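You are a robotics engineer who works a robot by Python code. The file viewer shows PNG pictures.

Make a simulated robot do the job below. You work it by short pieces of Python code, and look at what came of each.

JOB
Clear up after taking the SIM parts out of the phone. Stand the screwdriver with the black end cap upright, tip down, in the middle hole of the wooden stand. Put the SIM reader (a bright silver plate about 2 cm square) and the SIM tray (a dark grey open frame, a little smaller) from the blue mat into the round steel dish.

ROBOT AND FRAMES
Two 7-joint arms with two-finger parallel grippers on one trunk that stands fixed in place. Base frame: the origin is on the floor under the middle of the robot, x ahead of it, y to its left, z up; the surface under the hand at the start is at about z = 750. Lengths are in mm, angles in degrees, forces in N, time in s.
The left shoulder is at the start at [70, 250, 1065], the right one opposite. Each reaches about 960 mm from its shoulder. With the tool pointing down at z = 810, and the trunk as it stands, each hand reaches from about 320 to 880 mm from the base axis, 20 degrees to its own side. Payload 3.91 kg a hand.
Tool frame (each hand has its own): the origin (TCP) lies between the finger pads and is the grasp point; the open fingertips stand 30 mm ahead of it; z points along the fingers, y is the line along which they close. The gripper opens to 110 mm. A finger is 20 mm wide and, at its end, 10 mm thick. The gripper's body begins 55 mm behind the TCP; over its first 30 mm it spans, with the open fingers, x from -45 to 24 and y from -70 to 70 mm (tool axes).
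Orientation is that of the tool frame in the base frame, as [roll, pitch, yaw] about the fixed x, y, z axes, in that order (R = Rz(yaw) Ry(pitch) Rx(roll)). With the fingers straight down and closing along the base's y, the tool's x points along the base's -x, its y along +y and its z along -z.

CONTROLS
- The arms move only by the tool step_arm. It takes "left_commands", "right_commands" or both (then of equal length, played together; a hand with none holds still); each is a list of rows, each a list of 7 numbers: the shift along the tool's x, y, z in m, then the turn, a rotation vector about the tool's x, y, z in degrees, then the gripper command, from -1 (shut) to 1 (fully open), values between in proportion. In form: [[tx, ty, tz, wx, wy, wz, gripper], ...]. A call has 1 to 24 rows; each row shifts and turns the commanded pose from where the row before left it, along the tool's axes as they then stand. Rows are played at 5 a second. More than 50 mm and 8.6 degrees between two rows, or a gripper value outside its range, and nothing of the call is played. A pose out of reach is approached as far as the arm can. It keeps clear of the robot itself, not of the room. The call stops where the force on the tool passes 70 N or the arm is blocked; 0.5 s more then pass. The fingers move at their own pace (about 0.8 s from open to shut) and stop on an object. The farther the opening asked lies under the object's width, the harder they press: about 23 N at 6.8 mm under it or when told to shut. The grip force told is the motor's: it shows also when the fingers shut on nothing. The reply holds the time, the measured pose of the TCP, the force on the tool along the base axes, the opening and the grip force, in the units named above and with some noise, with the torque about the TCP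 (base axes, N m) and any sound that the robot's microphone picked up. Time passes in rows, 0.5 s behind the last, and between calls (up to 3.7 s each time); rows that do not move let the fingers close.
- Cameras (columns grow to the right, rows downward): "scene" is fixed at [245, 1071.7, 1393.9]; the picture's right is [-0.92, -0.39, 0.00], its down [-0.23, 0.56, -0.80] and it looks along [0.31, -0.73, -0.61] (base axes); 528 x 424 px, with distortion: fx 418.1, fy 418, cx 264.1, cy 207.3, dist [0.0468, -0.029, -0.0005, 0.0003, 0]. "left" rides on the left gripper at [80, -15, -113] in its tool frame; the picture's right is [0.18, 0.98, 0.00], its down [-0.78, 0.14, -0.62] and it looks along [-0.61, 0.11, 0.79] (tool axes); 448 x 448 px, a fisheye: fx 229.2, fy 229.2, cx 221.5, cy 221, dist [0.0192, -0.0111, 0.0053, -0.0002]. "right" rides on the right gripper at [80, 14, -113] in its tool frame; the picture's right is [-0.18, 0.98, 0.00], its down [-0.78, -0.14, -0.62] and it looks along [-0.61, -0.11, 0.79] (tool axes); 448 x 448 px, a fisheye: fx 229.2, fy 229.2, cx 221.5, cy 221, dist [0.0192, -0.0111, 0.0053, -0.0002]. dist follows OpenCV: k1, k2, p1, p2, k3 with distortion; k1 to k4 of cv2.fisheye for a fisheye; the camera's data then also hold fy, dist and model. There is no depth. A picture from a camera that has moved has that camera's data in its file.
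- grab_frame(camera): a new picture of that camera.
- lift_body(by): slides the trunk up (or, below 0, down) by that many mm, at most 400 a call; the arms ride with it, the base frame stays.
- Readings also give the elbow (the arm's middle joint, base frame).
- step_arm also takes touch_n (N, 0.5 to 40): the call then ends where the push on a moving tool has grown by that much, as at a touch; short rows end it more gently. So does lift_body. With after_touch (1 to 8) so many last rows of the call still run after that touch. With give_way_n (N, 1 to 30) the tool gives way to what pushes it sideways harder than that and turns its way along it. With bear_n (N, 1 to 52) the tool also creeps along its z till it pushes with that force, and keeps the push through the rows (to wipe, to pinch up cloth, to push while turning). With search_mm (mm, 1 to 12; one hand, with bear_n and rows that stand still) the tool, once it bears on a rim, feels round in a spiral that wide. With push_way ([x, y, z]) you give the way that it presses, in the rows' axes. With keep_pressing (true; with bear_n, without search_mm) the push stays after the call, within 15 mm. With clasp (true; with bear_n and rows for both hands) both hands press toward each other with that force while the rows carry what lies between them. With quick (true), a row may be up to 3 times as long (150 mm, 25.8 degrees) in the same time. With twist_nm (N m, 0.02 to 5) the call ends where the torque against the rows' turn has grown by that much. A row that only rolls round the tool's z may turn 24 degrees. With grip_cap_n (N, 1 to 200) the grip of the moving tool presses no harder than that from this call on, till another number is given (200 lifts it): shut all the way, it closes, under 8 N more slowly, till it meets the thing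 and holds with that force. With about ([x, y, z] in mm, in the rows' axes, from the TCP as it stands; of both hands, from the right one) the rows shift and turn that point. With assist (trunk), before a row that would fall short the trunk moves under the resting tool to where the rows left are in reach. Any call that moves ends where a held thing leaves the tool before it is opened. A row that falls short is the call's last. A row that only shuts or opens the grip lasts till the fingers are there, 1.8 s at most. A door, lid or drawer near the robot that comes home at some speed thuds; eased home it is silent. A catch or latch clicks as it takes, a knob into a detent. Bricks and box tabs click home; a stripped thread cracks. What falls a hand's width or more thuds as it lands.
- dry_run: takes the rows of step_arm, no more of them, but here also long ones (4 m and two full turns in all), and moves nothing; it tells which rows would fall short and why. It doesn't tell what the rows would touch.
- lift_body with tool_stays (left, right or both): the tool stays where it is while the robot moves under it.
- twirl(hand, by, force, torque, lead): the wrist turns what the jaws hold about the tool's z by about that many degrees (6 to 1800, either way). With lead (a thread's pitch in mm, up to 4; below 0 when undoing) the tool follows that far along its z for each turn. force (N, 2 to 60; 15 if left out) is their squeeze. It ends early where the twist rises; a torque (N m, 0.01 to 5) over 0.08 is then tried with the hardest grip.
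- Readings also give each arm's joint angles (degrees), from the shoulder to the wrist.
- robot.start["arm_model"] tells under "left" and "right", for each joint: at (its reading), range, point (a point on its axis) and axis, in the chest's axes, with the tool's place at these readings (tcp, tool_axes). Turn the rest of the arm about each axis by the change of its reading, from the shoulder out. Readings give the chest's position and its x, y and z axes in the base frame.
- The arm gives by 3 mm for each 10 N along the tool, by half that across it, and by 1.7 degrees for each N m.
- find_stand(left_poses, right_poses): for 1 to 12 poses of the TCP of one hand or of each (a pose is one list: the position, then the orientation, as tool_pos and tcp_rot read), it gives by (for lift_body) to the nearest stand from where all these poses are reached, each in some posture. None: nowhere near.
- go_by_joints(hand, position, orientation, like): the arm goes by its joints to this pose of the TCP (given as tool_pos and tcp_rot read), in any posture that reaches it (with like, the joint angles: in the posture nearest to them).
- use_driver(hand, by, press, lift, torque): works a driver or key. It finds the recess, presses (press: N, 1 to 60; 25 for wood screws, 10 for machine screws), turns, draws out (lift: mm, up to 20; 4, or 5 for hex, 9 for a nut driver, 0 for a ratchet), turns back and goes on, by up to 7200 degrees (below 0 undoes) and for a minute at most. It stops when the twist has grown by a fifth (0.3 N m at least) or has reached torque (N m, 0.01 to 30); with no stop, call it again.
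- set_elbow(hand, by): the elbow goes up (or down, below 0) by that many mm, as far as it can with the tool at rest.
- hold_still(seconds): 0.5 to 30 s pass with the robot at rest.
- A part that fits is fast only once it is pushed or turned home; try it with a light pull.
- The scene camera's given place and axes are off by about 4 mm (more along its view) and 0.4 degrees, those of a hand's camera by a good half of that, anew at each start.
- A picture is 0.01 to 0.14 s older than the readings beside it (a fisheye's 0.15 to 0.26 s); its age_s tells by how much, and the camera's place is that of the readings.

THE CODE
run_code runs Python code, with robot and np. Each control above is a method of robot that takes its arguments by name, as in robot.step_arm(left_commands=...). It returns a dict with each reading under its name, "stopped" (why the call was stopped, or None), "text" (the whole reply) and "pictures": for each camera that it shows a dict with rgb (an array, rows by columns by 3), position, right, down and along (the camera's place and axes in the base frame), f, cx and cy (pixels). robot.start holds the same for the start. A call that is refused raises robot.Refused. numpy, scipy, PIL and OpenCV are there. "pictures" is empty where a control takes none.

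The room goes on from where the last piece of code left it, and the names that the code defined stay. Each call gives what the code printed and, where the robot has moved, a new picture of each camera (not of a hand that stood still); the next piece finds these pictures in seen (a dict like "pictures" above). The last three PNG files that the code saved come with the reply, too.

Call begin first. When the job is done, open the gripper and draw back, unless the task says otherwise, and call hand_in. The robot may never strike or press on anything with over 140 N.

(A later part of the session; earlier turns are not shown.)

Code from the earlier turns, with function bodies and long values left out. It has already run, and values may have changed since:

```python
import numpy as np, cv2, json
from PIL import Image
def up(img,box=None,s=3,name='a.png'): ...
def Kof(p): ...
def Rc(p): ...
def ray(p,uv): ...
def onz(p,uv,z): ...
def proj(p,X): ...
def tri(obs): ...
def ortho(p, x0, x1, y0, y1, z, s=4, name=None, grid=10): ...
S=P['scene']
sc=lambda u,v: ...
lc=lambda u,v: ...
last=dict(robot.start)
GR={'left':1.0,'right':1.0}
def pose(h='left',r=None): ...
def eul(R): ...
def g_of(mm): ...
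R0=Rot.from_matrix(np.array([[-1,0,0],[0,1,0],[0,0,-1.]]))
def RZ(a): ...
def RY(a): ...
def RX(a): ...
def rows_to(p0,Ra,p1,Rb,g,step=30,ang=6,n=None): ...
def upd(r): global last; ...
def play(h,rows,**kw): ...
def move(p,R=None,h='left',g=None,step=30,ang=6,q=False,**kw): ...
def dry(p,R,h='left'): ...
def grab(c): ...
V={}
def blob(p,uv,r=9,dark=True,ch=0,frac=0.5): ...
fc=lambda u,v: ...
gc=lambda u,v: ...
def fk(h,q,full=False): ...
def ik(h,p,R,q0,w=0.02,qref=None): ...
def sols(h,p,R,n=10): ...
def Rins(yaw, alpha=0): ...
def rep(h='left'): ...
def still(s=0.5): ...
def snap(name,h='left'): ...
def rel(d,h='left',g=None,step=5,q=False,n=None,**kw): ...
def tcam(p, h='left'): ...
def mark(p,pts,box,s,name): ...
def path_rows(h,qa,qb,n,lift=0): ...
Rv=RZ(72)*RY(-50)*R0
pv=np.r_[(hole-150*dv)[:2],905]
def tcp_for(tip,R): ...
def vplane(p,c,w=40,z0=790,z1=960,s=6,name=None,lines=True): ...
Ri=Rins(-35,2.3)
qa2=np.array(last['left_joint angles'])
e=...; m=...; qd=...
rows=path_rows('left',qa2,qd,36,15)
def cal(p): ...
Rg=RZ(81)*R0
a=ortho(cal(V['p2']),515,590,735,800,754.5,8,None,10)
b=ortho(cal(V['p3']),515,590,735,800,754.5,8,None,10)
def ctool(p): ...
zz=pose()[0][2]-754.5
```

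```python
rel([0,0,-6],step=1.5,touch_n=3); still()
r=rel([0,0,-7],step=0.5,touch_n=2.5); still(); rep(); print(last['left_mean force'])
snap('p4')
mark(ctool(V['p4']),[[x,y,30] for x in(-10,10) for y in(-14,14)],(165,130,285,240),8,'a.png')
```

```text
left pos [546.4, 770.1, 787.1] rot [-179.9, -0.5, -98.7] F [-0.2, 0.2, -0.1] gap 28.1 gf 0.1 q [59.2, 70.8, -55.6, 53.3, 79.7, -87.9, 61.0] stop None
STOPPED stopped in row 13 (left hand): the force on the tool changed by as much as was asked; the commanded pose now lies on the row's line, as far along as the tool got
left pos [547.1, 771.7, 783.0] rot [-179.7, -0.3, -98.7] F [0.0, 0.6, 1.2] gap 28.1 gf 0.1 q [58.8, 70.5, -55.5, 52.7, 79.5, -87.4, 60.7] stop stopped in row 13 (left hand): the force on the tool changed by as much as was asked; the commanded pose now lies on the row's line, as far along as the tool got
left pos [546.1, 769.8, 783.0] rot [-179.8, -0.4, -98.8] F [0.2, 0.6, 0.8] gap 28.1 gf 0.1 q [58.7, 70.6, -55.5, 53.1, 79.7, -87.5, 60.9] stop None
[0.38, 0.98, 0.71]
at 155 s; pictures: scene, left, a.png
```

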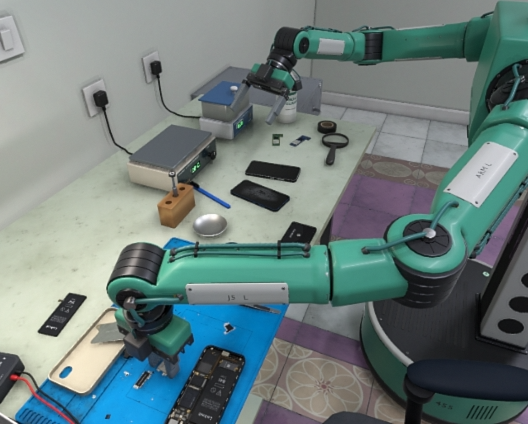

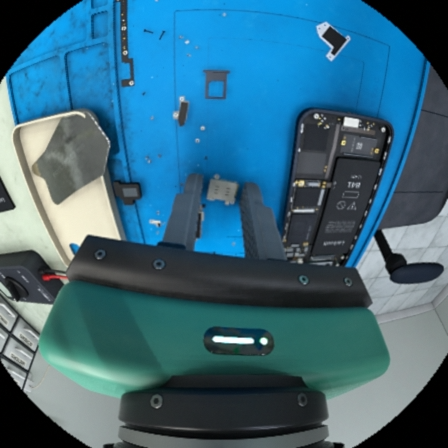

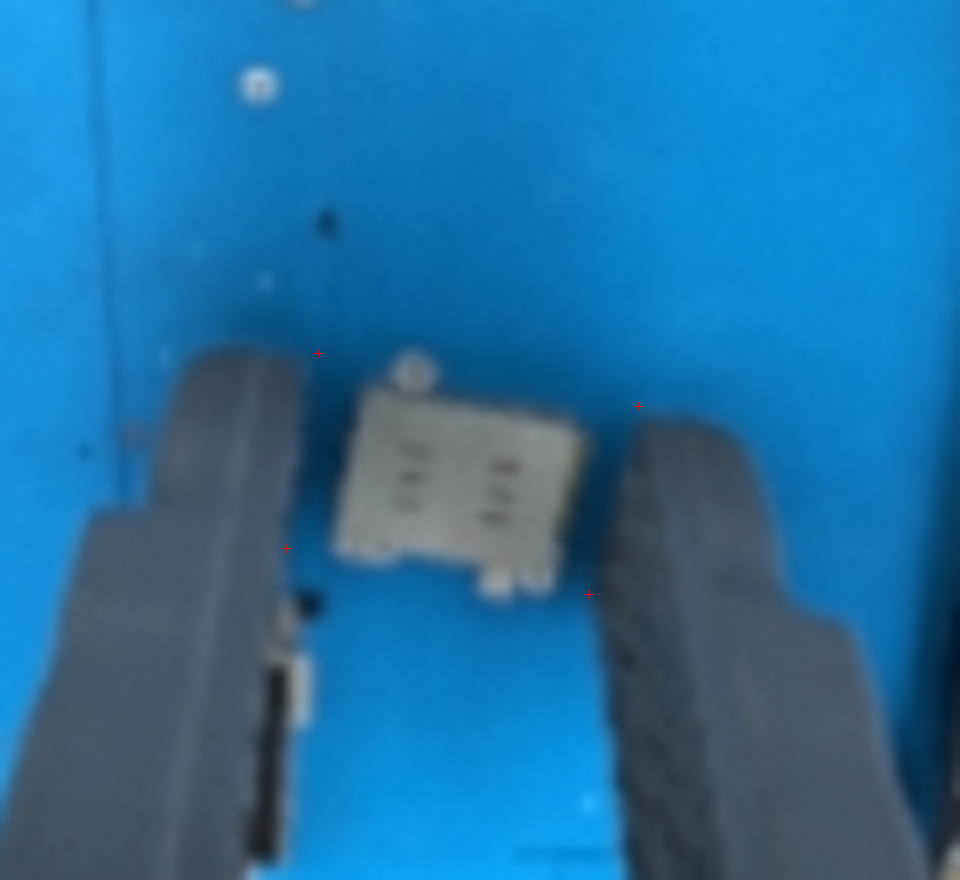

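```python
GR['left']=-1
rows=[[0,0,0,0,0,0,g_of(w)] for w in (24,22,20,18,15,10)]+[[0,0,0,0,0,0,-1]]*5
play('left',rows,grip_cap_n=8); snap('p5'); rep(); print(last['left_mean force'])
a=mark(ctool(V['p5']),[],(185,155,265,225),8,None)
if 17<last['left_finger_gap']<24:
    rel([0,0,12],step=2); snap('p6'); b=mark(ctool(V['p6']),[],(185,155,265,225),8,None); a=np.hstack([a,b])
Image.fromarray(a).save('a.png')
```

```text
left pos [545.1, 771.6, 782.9] rot [-179.8, -0.3, -98.6] F [0.8, 0.1, 1.1] gap 18.5 gf 6.7 q [58.6, 70.6, -55.5, 53.0, 79.5, -87.4, 60.9] stop None
[0.18, 0.14, 1.47]
left pos [546.4, 771.4, 795.5] rot [-179.8, -0.3, -98.6] F [0.3, -0.2, 0.5] gap 18.5 gf 7.4 q [59.7, 70.9, -55.1, 53.5, 79.0, -88.7, 61.1] stop None
at 160 s; pictures: scene, left, a.png
```

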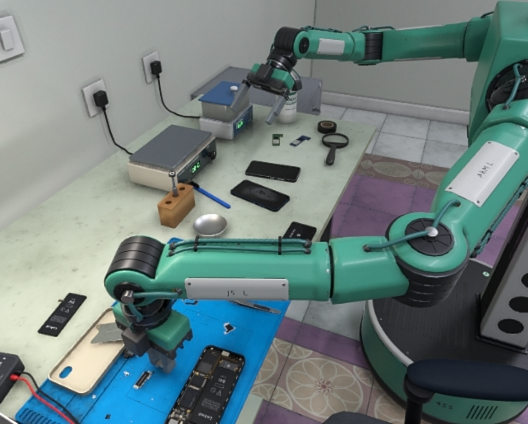

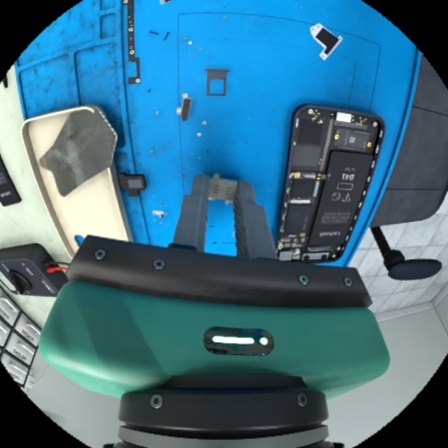

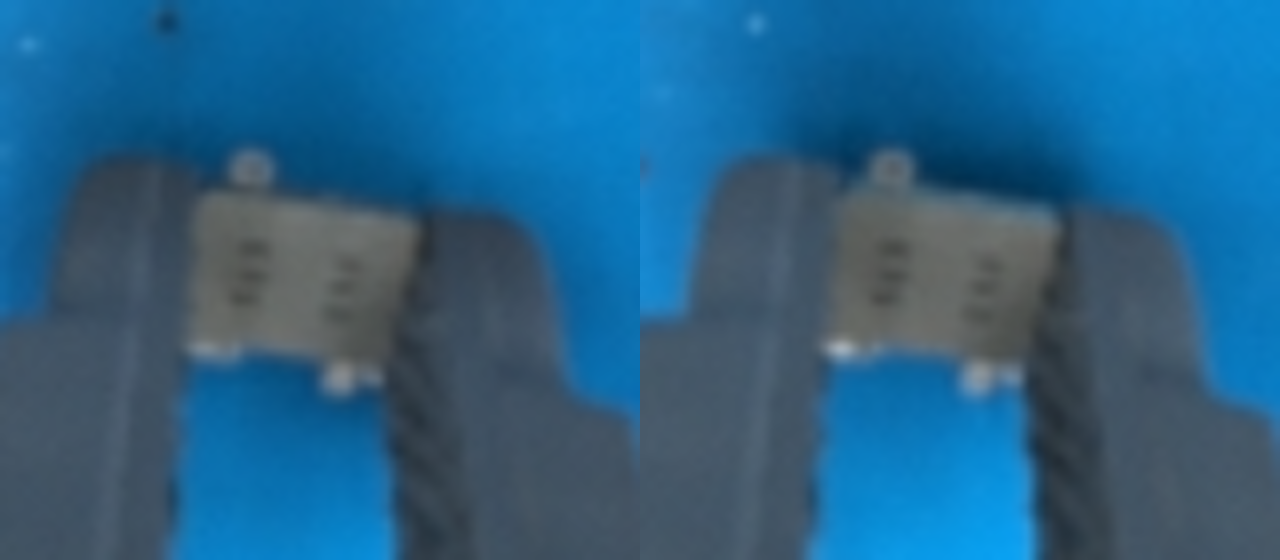

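```python
rel([0,0,40],step=8,q=True)
move([570,660,840],R0,step=12,ang=5)
move([645,423,840],R0,step=15); snap('p7'); rep()
Image.fromarray(np.hstack([ortho(cal(V[k]),595,700,370,475,762,4,None,20) for k in ('f','k','p7')])).save('a.png')
```

```text
left pos [572.3, 659.0, 839.5] rot [179.8, 0.1, 179.6] F [-0.6, 0.2, -0.6] gap 18.5 gf 6.3 q [62.5, 72.0, -56.3, 73.2, 79.7, -94.2, -2.1] stop None
left pos [645.1, 422.7, 841.7] rot [179.8, 0.1, -179.6] F [-0.2, -0.6, 0.5] gap 18.5 gf 6.2 q [67.6, 53.9, -59.9, 84.7, 75.4, -99.9, 26.3] stop None
left pos [645.1, 423.0, 841.7] rot [179.9, 0.1, -179.6] F [-0.3, 0.0, 0.7] gap 18.5 gf 6.8 q [67.5, 54.0, -59.9, 84.7, 75.4, -99.8, 26.2] stop None
at 170 s; pictures: scene, left, a.png
```

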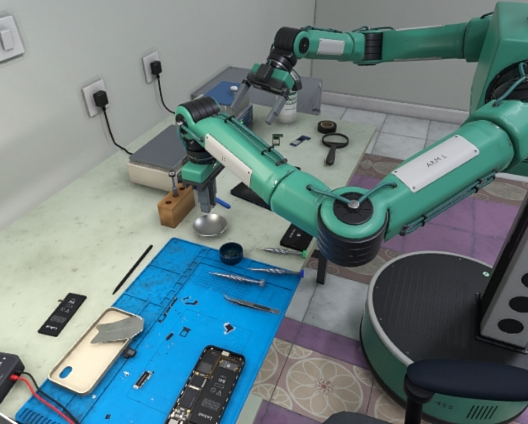

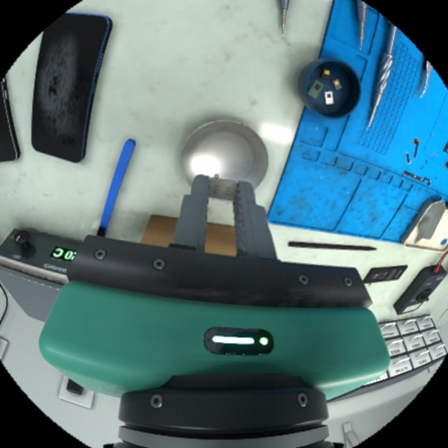

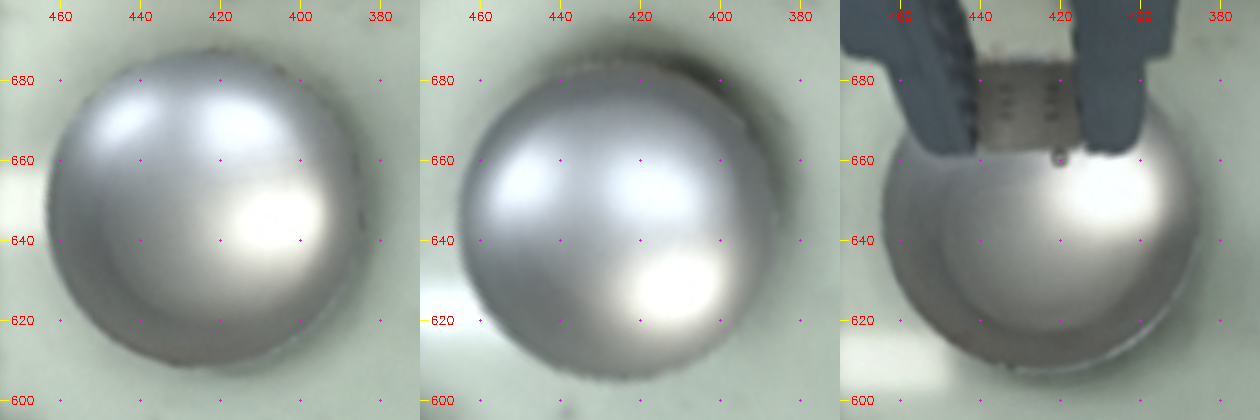

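```python
move([653,424.8,802],R0,step=8,touch_n=3); still()
r=rel([0,0,-22],step=0.95,touch_n=1.8); snap('p8'); rep(); print(last['left_mean force'])
mark(V['p8'],[],(150,120,300,250),6,'a.png')
```

```text
left pos [654.6, 424.6, 801.9] rot [179.9, -0.1, 179.8] F [-0.7, -0.5, 0.5] gap 18.5 gf 6.5 q [64.6, 52.6, -60.7, 81.9, 73.6, -96.1, 24.2] stop None
STOPPED stopped in row 21 (left hand): the force on the tool changed by as much as was asked; the commanded pose now lies on the row's line, as far along as the tool got
left pos [651.9, 422.8, 783.9] rot [179.9, 0.0, 179.8] F [0.4, -0.1, 1.7] gap 18.5 gf 6.5 q [63.1, 52.6, -60.8, 81.8, 72.9, -94.4, 24.1] stop stopped in row 21 (left hand): the force on the tool changed by as much as was asked; the commanded pose now lies on the row's line, as far along as the tool got
left pos [651.9, 422.8, 783.9] rot [179.9, 0.0, 179.8] F [0.8, 0.2, 0.8] gap 18.5 gf 6.7 q [63.1, 52.6, -60.8, 81.8, 72.9, -94.4, 24.1] stop None
[-0.11, -0.2, 0.38]
at 178 s; pictures: scene, left, a.png
```

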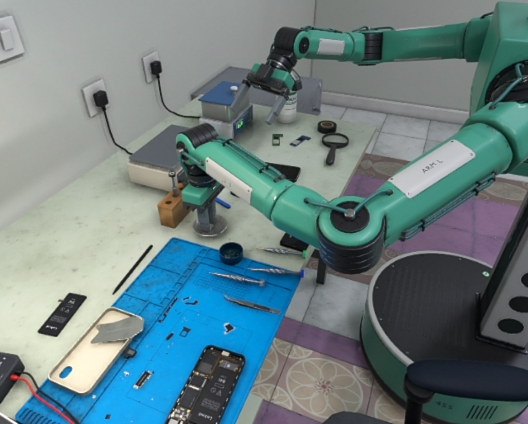

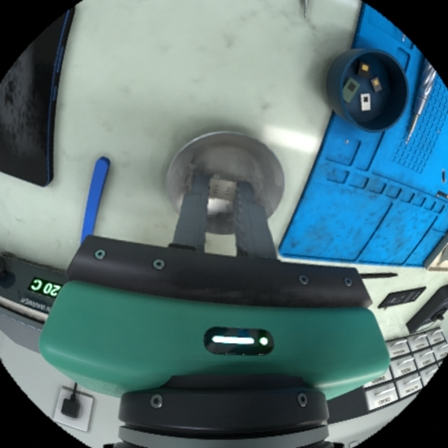

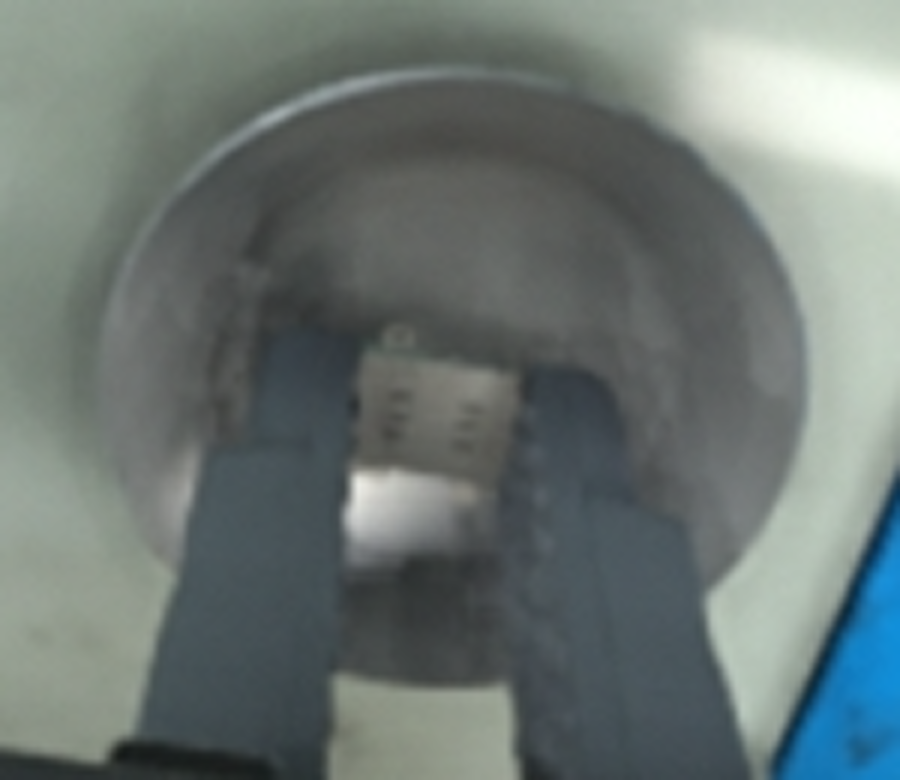

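```python
rel([0,0,1.2],n=1,q=True)
GR['left']=g_of(25)
play('left',[[0,0,0,0,0,0,g_of(w)] for w in (22,25,25,25)]); rep()
rel([0,0,20],step=4,q=True); rel([0,0,35],step=10); snap('p9')
mark(V['p9'],[],(160,100,290,220),7,'a.png')
```

```text
left pos [652.4, 422.8, 785.1] rot [179.9, -0.1, 179.8] F [-0.6, 0.7, -0.1] gap 25.0 gf 0.0 q [63.2, 52.5, -60.8, 81.6, 73.0, -94.6, 24.0] stop None
left pos [652.0, 423.7, 838.1] rot [-180.0, -0.1, 179.7] F [-0.2, -0.5, 0.7] gap 25.0 gf 0.0 q [67.1, 52.9, -58.9, 83.0, 74.6, -100.2, 24.7] stop None
at 182 s; pictures: scene, left, a.png
```

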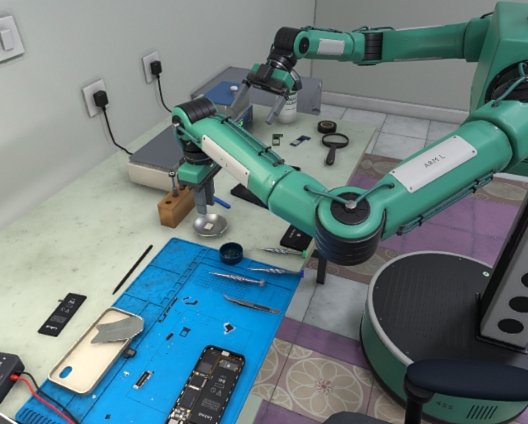

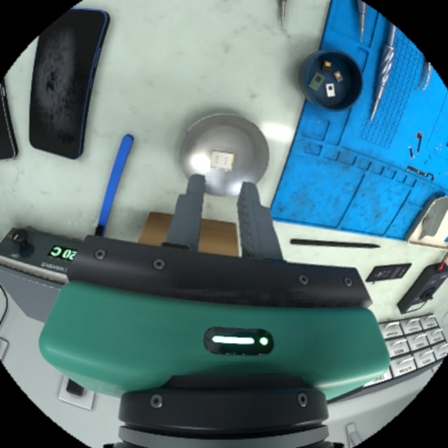

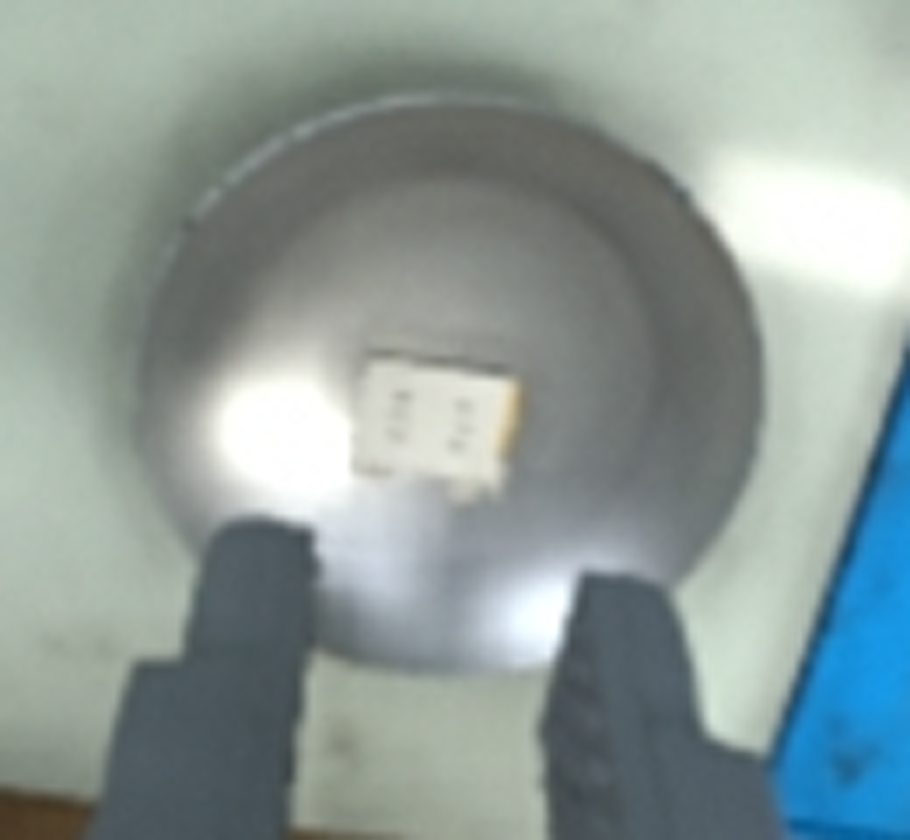

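```python
Rt=RZ(-1)*R0
move([570,690,835],Rt,step=25,g=g_of(25),q=True); still()
move([552,698,812],Rt,step=8,q=True); still()
move([552,698,794],Rt,step=6); snap('t1')
ortho(cal(V['t1']),520,590,665,735,754,10,'a.png',10)
zz=pose()[0][2]-754
mark(ctool(V['t1']),[[x,y,30] for x in(-10,10) for y in(-12.5,12.5)]+[[0,0,zz],[0,9,zz],[0,-9,zz]],(165,130,285,240),8,'b.png')
```

```text
left pos [550.4, 699.7, 795.5] rot [-179.9, 0.1, 178.9] F [0.1, -0.2, -0.1] gap 25.0 gf 0.1 q [56.0, 73.6, -54.9, 68.8, 80.7, -88.4, -8.6] stop None
at 189 s; pictures: scene, left, a.png, b.png
```

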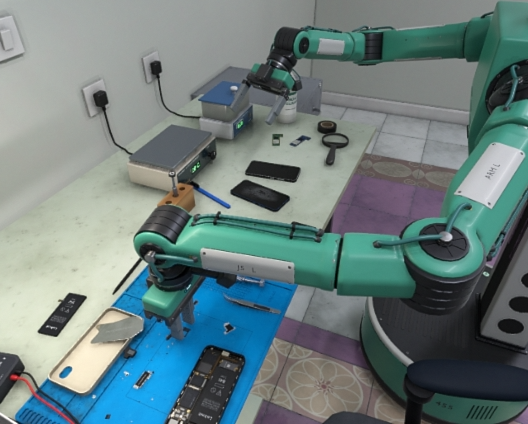

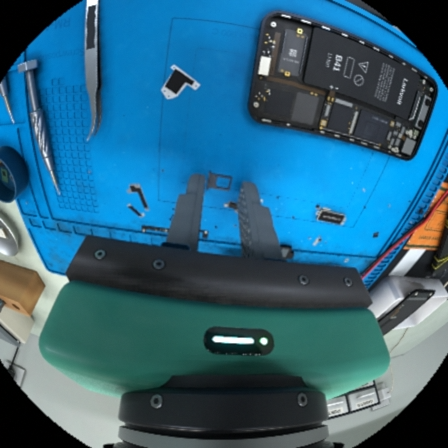

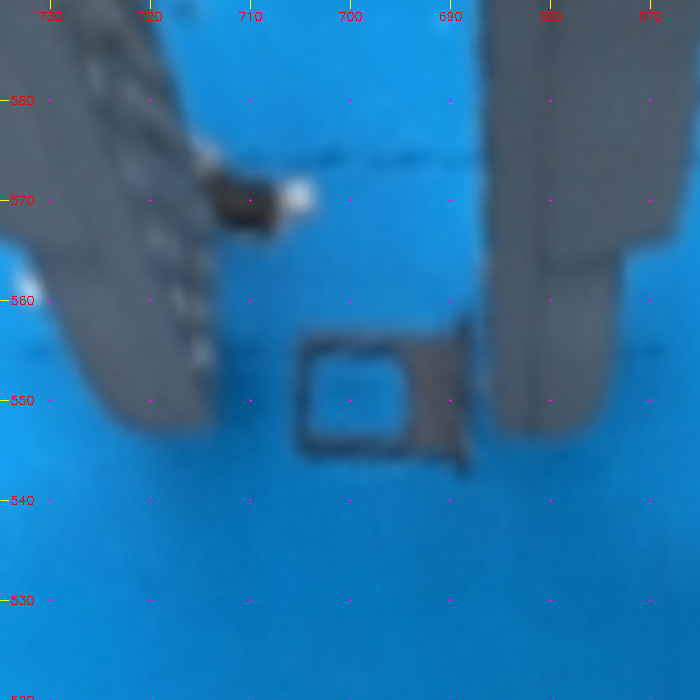

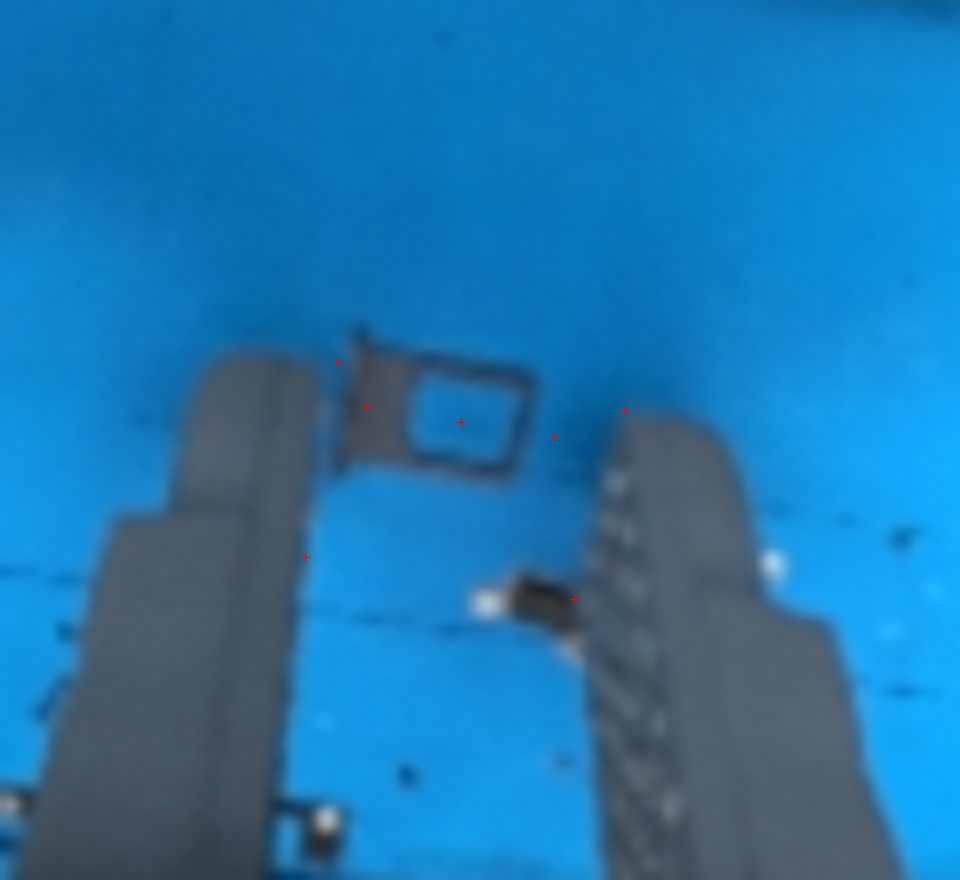

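```python
rel([0,-1.9,-7],step=1.5,touch_n=3); snap('t2')
r=rel([0,0,-8],step=0.5,touch_n=2.5); snap('t3'); rep(); print(last['left_mean force'])
mark(ctool(V['t3']),[[x,y,30] for x in(-10,10) for y in(-12.5,12.5)],(165,130,285,240),8,'a.png')
```

```text
left pos [553.6, 697.9, 788.0] rot [180.0, 0.2, 178.9] F [0.2, 0.3, 0.2] gap 25.0 gf 0.1 q [55.4, 73.3, -55.0, 68.7, 80.6, -87.6, -8.4] stop None
STOPPED stopped in row 15 (left hand): the force on the tool changed by as much as was asked; the commanded pose now lies on the row's line, as far along as the tool got
left pos [553.0, 696.3, 783.0] rot [-179.9, -0.1, 179.0] F [-0.2, -1.3, 0.4] gap 24.6 gf 0.2 q [55.1, 73.0, -55.7, 68.2, 80.8, -86.8, -8.6] stop stopped in row 15 (left hand): the force on the tool changed by as much as was asked; the commanded pose now lies on the row's line, as far along as the tool got
left pos [552.8, 695.9, 783.0] rot [-180.0, 0.0, 179.0] F [0.6, 1.4, 2.5] gap 25.1 gf 0.4 q [55.0, 73.1, -55.6, 68.5, 80.8, -86.7, -8.4] stop None
[0.4, -0.32, 1.43]
at 195 s; pictures: scene, left, a.png
```

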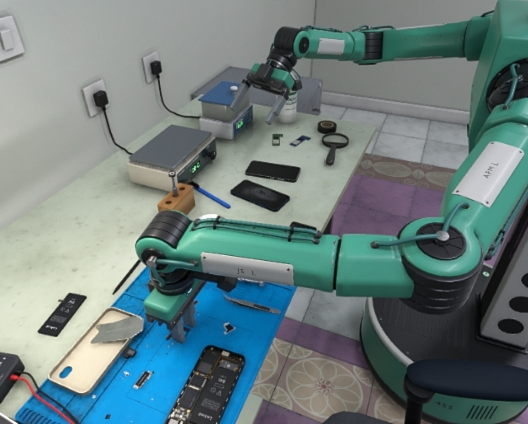

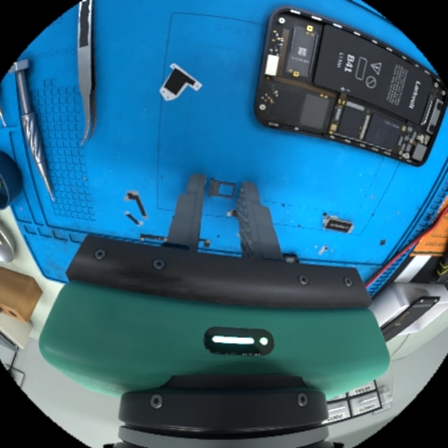

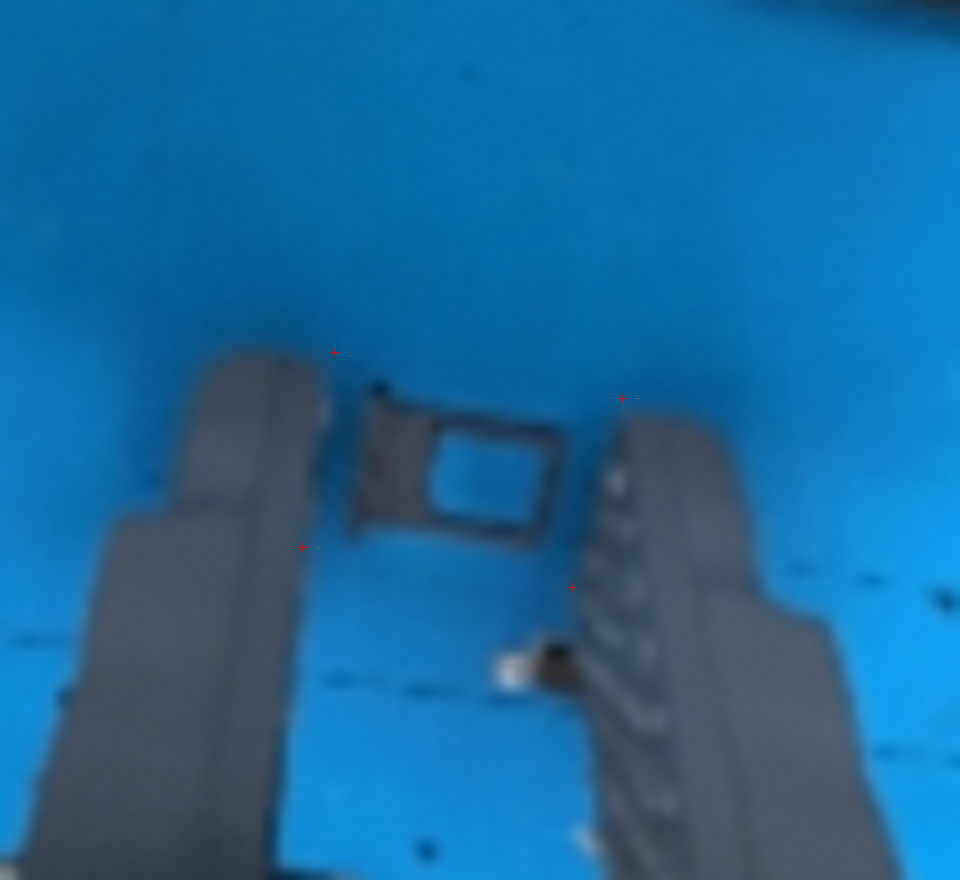

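```python
GR['left']=-1
rows=[[0,0,0,0,0,0,g_of(w)] for w in (21,19,17,15,12,8)]+[[0,0,0,0,0,0,-1]]*5
play('left',rows,grip_cap_n=7); snap('t4'); rep(); print(last['left_mean force'])
a=mark(ctool(V['t4']),[],(185,155,265,225),8,None)
if 14<last['left_finger_gap']<20:
    rel([0,0,12],step=2); snap('t5'); b=mark(ctool(V['t5']),[],(185,155,265,225),8,None); a=np.hstack([a,b])
Image.fromarray(a).save('a.png')
```

```text
left pos [552.8, 696.7, 783.3] rot [-179.9, -0.1, 179.0] F [0.7, 0.3, 1.8] gap 17.3 gf 6.5 q [55.1, 72.9, -55.6, 68.2, 80.7, -86.9, -8.5] stop None
[-0.01, -0.06, 1.58]
left pos [552.4, 697.8, 795.2] rot [-179.9, -0.2, 179.0] F [0.4, -0.4, -0.1] gap 17.3 gf 6.1 q [56.1, 73.3, -55.1, 68.6, 80.6, -88.4, -8.5] stop None
at 200 s; pictures: scene, left, a.png
```

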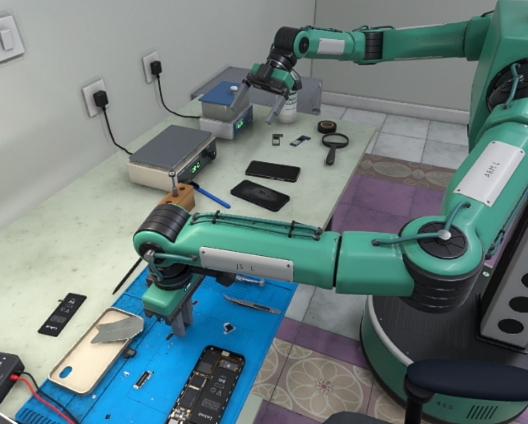

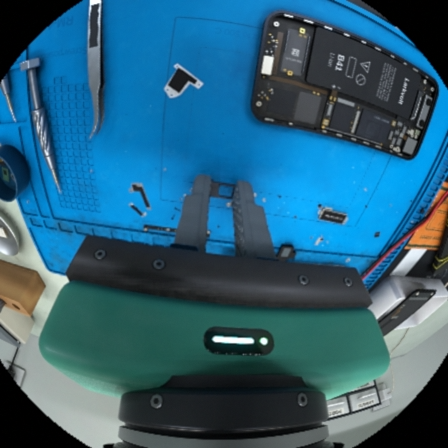

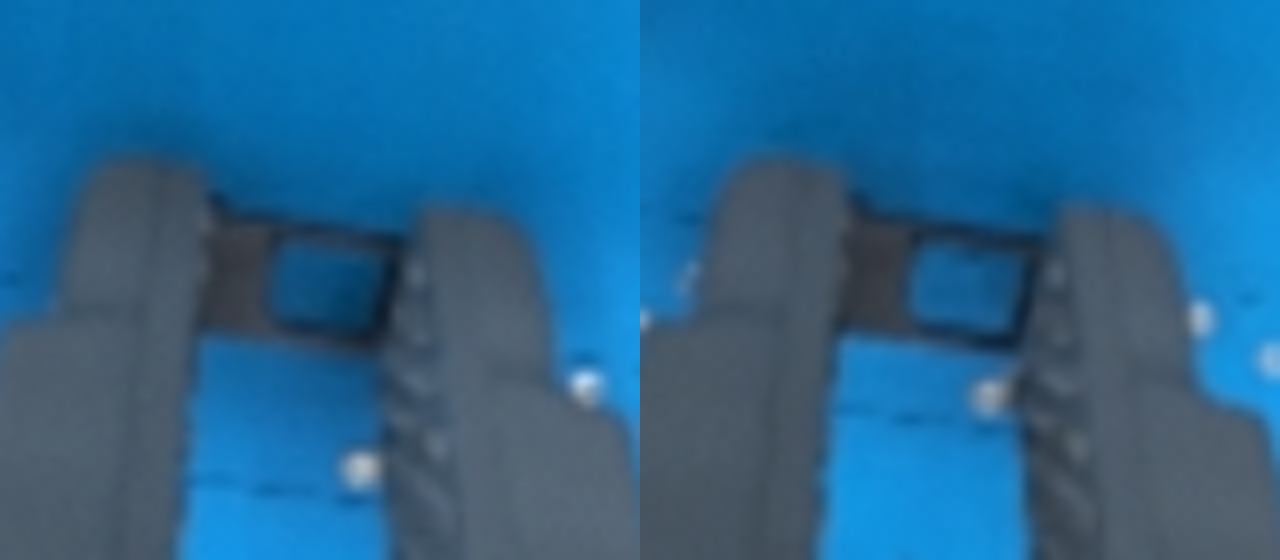

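```python
rel([0,0,40],step=8,q=True)
move([633,424.8,836],R0,step=15); still()
move([633,424.8,802],R0,step=6,touch_n=3); snap('t6')
ortho(cal(V['p9']),600,695,378,473,753,7,'a.png',10)
mark(V['t6'],[],(150,120,300,250),6,'b.png')
```

```text
left pos [631.1, 426.1, 835.3] rot [179.8, 0.4, 180.0] F [-0.3, 0.9, -0.2] gap 17.3 gf 6.3 q [63.5, 55.4, -56.7, 87.6, 74.2, -99.6, 26.4] stop None
left pos [634.7, 422.9, 800.2] rot [-179.8, -0.4, -180.0] F [0.0, 0.3, -0.2] gap 17.3 gf 6.3 q [60.9, 54.3, -57.3, 85.8, 73.0, -96.8, 25.7] stop None
at 209 s; pictures: scene, left, a.png, b.png
```

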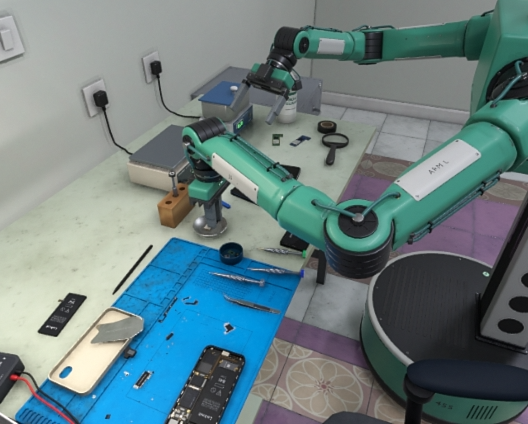

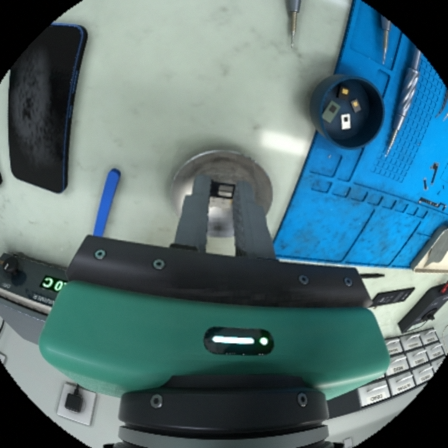

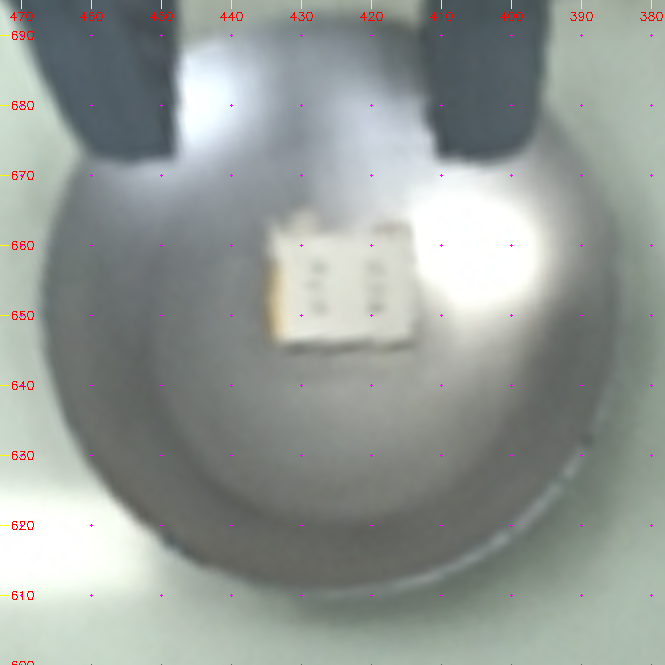

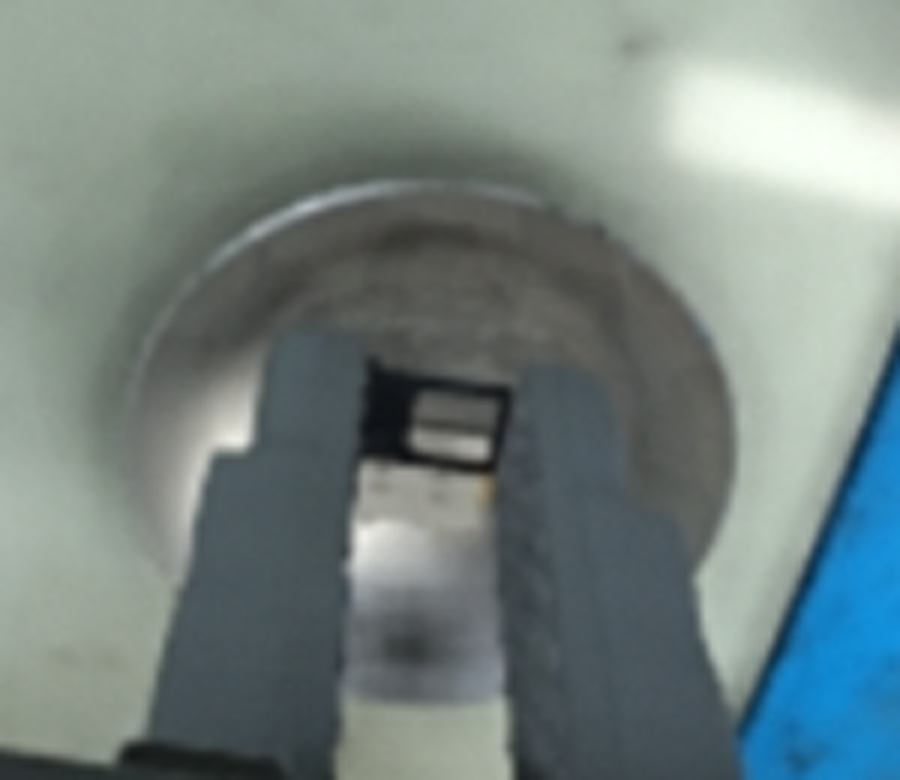

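```python
r=rel([-0.7,1.2,-19],step=0.8,touch_n=1.8); snap('t7'); rep(); print(last['left_mean force'])
a=mark(V['t7'],[],(160,120,290,250),5,None)
if pose()[0][2]<790:
    rel([0,0,1.2],n=1,q=True)
    GR['left']=g_of(23)
    play('left',[[0,0,0,0,0,0,g_of(w)] for w in (21,23,23,23)]); rep()
    rel([0,0,20],step=4,q=True); rel([10,0,35],step=10); snap('t8')
    a=np.hstack([a,mark(V['t8'],[],(160,100,290,230),5,None)])
Image.fromarray(a).save('a.png')
```

```text
STOPPED stopped in row 20 (left hand): the force on the tool changed by as much as was asked; the commanded pose now lies on the row's line, as far along as the tool got
left pos [634.5, 425.0, 786.4] rot [-179.8, -0.4, -180.0] F [-0.1, -0.6, 1.0] gap 17.3 gf 6.6 q [59.7, 54.2, -57.5, 85.2, 72.4, -95.4, 25.3] stop stopped in row 20 (left hand): the force on the tool changed by as much as was asked; the commanded pose now lies on the row's line, as far along as the tool got
left pos [634.5, 425.0, 786.4] rot [-179.8, -0.4, -180.0] F [-0.5, 0.6, 1.4] gap 17.3 gf 6.2 q [59.7, 54.2, -57.5, 85.2, 72.3, -95.4, 25.3] stop None
[-0.39, -0.03, 1.12]
left pos [633.2, 425.0, 788.1] rot [-179.7, -0.4, -180.0] F [-0.1, -0.7, 0.3] gap 22.4 gf 0.0 q [59.8, 54.2, -57.4, 85.2, 72.5, -95.6, 25.2] stop None
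left pos [644.3, 425.0, 843.5] rot [-179.8, -0.4, -179.9] F [0.0, 0.0, -0.1] gap 22.4 gf 0.1 q [64.6, 53.2, -55.7, 84.3, 73.8, -101.5, 25.0] stop None
at 219 s; pictures: scene, left, a.png
```

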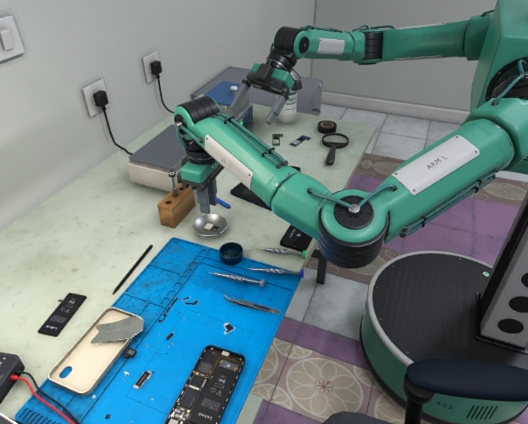

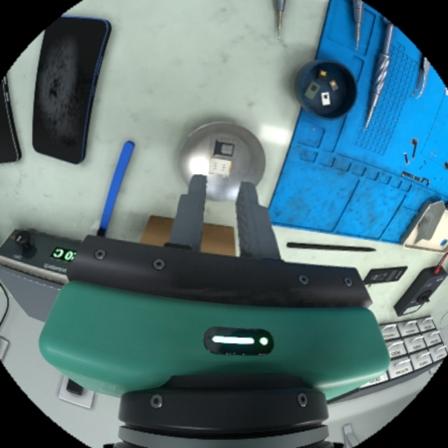

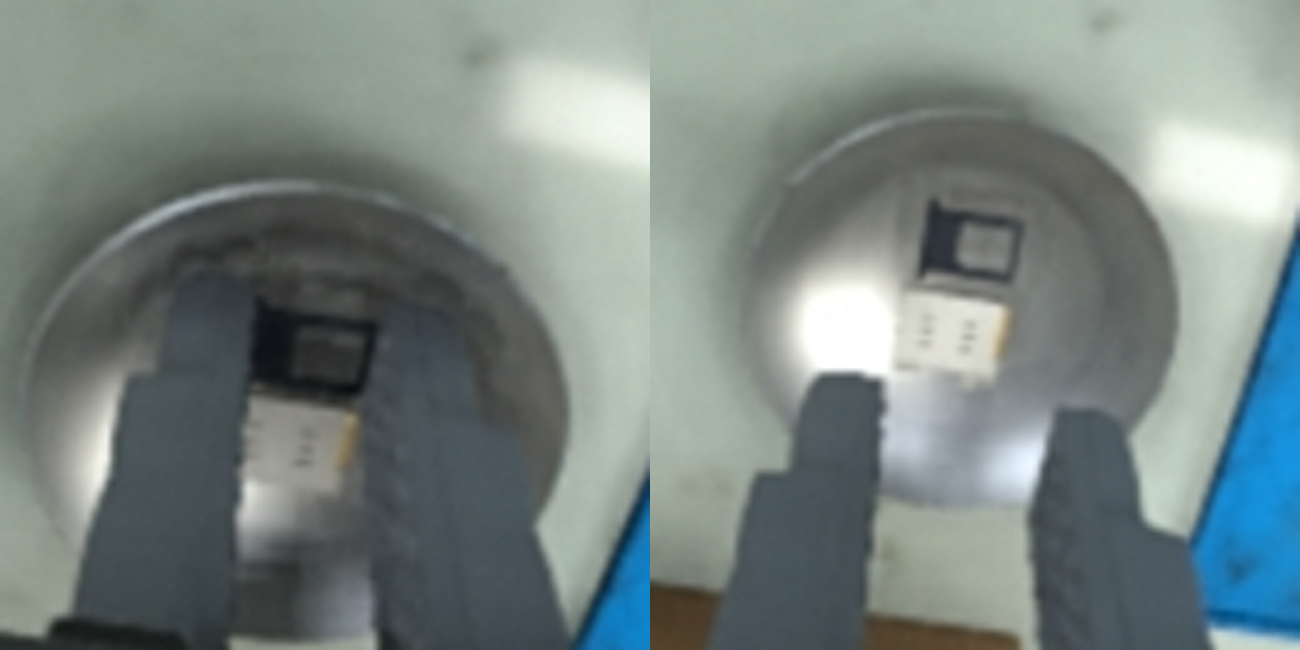

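```python
move([615,425,930],R0,step=15,q=True)
move([615,425,930],R0,g=1.0,q=True); snap('z1')
move([564,2,1087],R0,h='right',step=25,ang=5)
dry([440,470,1010],R0)
move([440,470,1010],R0,step=25); still(2.0)
E=grab('scene'); snap('z2')
box=(20,120,360,424)
def crop(im): return cv2.resize(im[box[1]:box[3],box[0]:box[2]],None,fx=2.2,fy=2.2,interpolation=cv2.INTER_CUBIC)
Image.fromarray(np.hstack([crop(S['rgb']),crop(E['rgb'])])).save('a.png')
d=np.abs(cv2.GaussianBlur(E['rgb'],(3,3),0).astype(int)-cv2.GaussianBlur(S['rgb'],(3,3),0)).max(2)
up(np.clip(d*4,0,255).astype(np.uint8),None,2,'b.png')
up(E['rgb'],(140,155,250,250),8,'c.png')
```

```text
right pos [563.8, 2.5, 1087.9] rot [-179.9, 0.1, 179.8] F [-0.8, -1.0, -0.1] gap 110.1 gf 0.0 q [108.9, 15.8, -83.6, 86.4, 107.6, -102.2, 73.6] stop None
every row is in reach
left pos [441.0, 468.4, 1012.8] rot [179.8, 0.2, -179.9] F [0.1, 0.6, -0.1] gap 110.2 gf 0.0 q [79.7, 82.0, -56.5, 115.2, 98.5, -111.5, 34.4] stop None
at 231 s; pictures: scene, right, left, a.png, b.png, c.png
```

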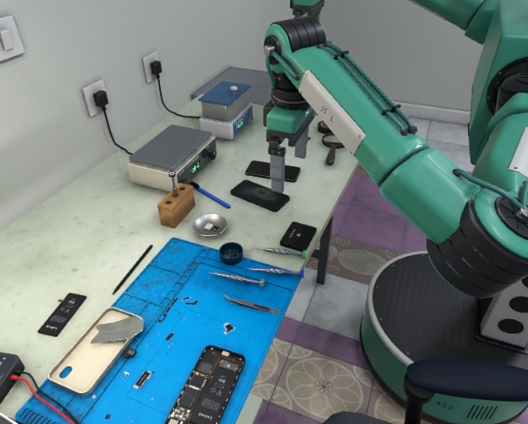

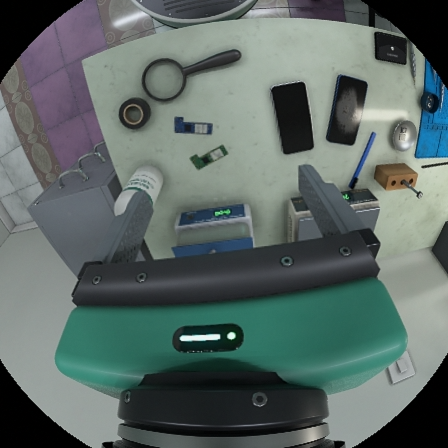

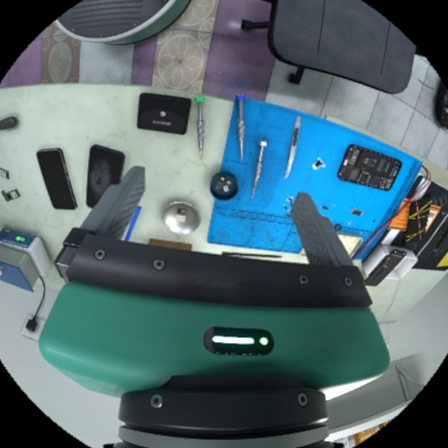

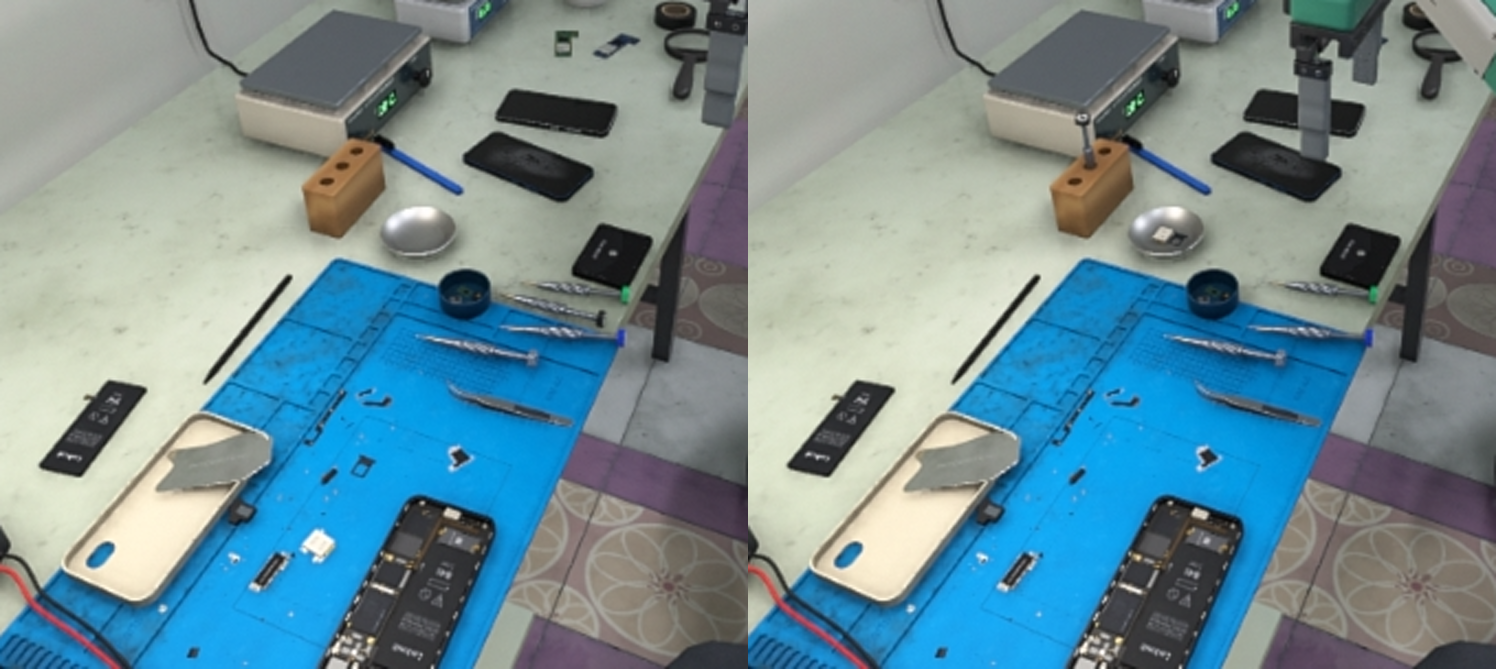

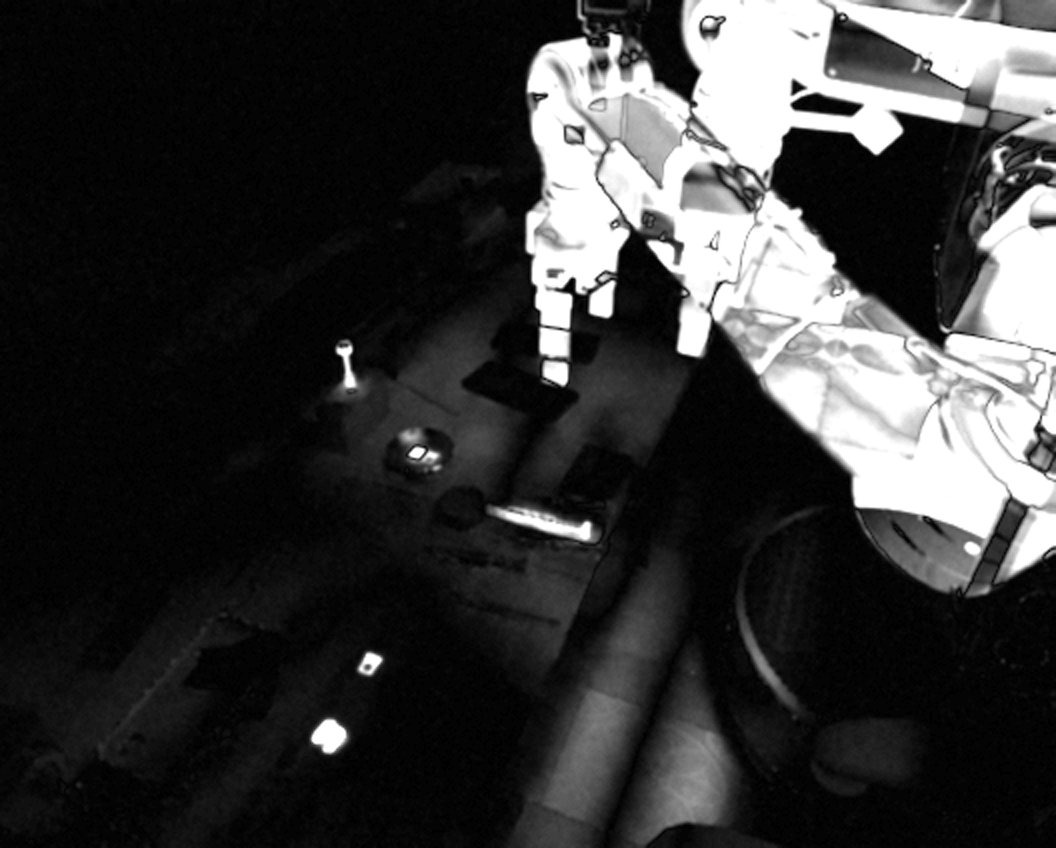

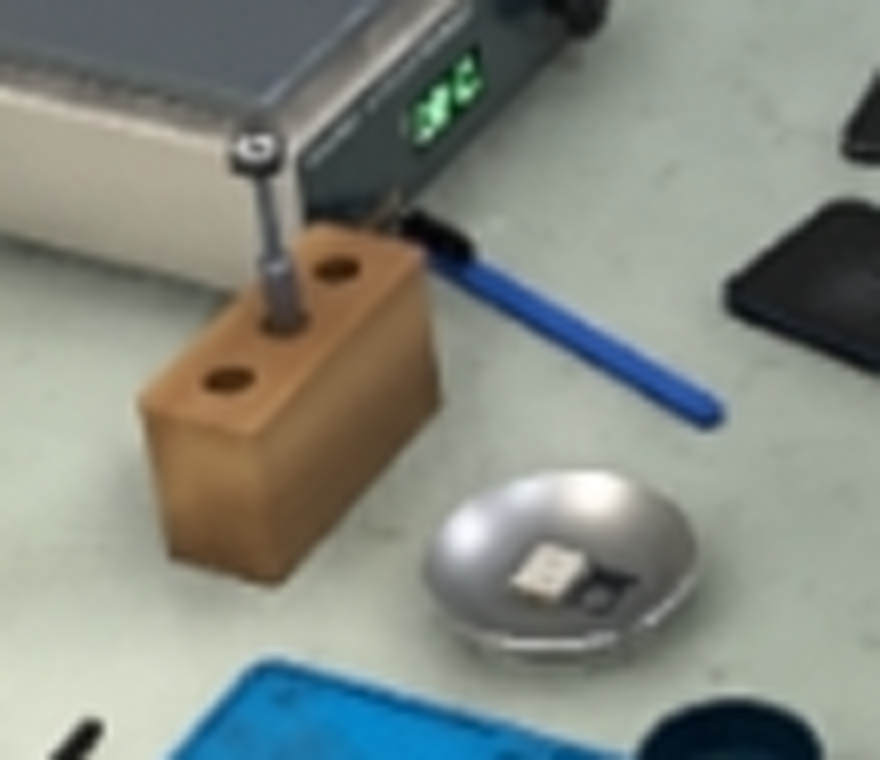

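Request:
hand_in()

```text
Handed in.
```

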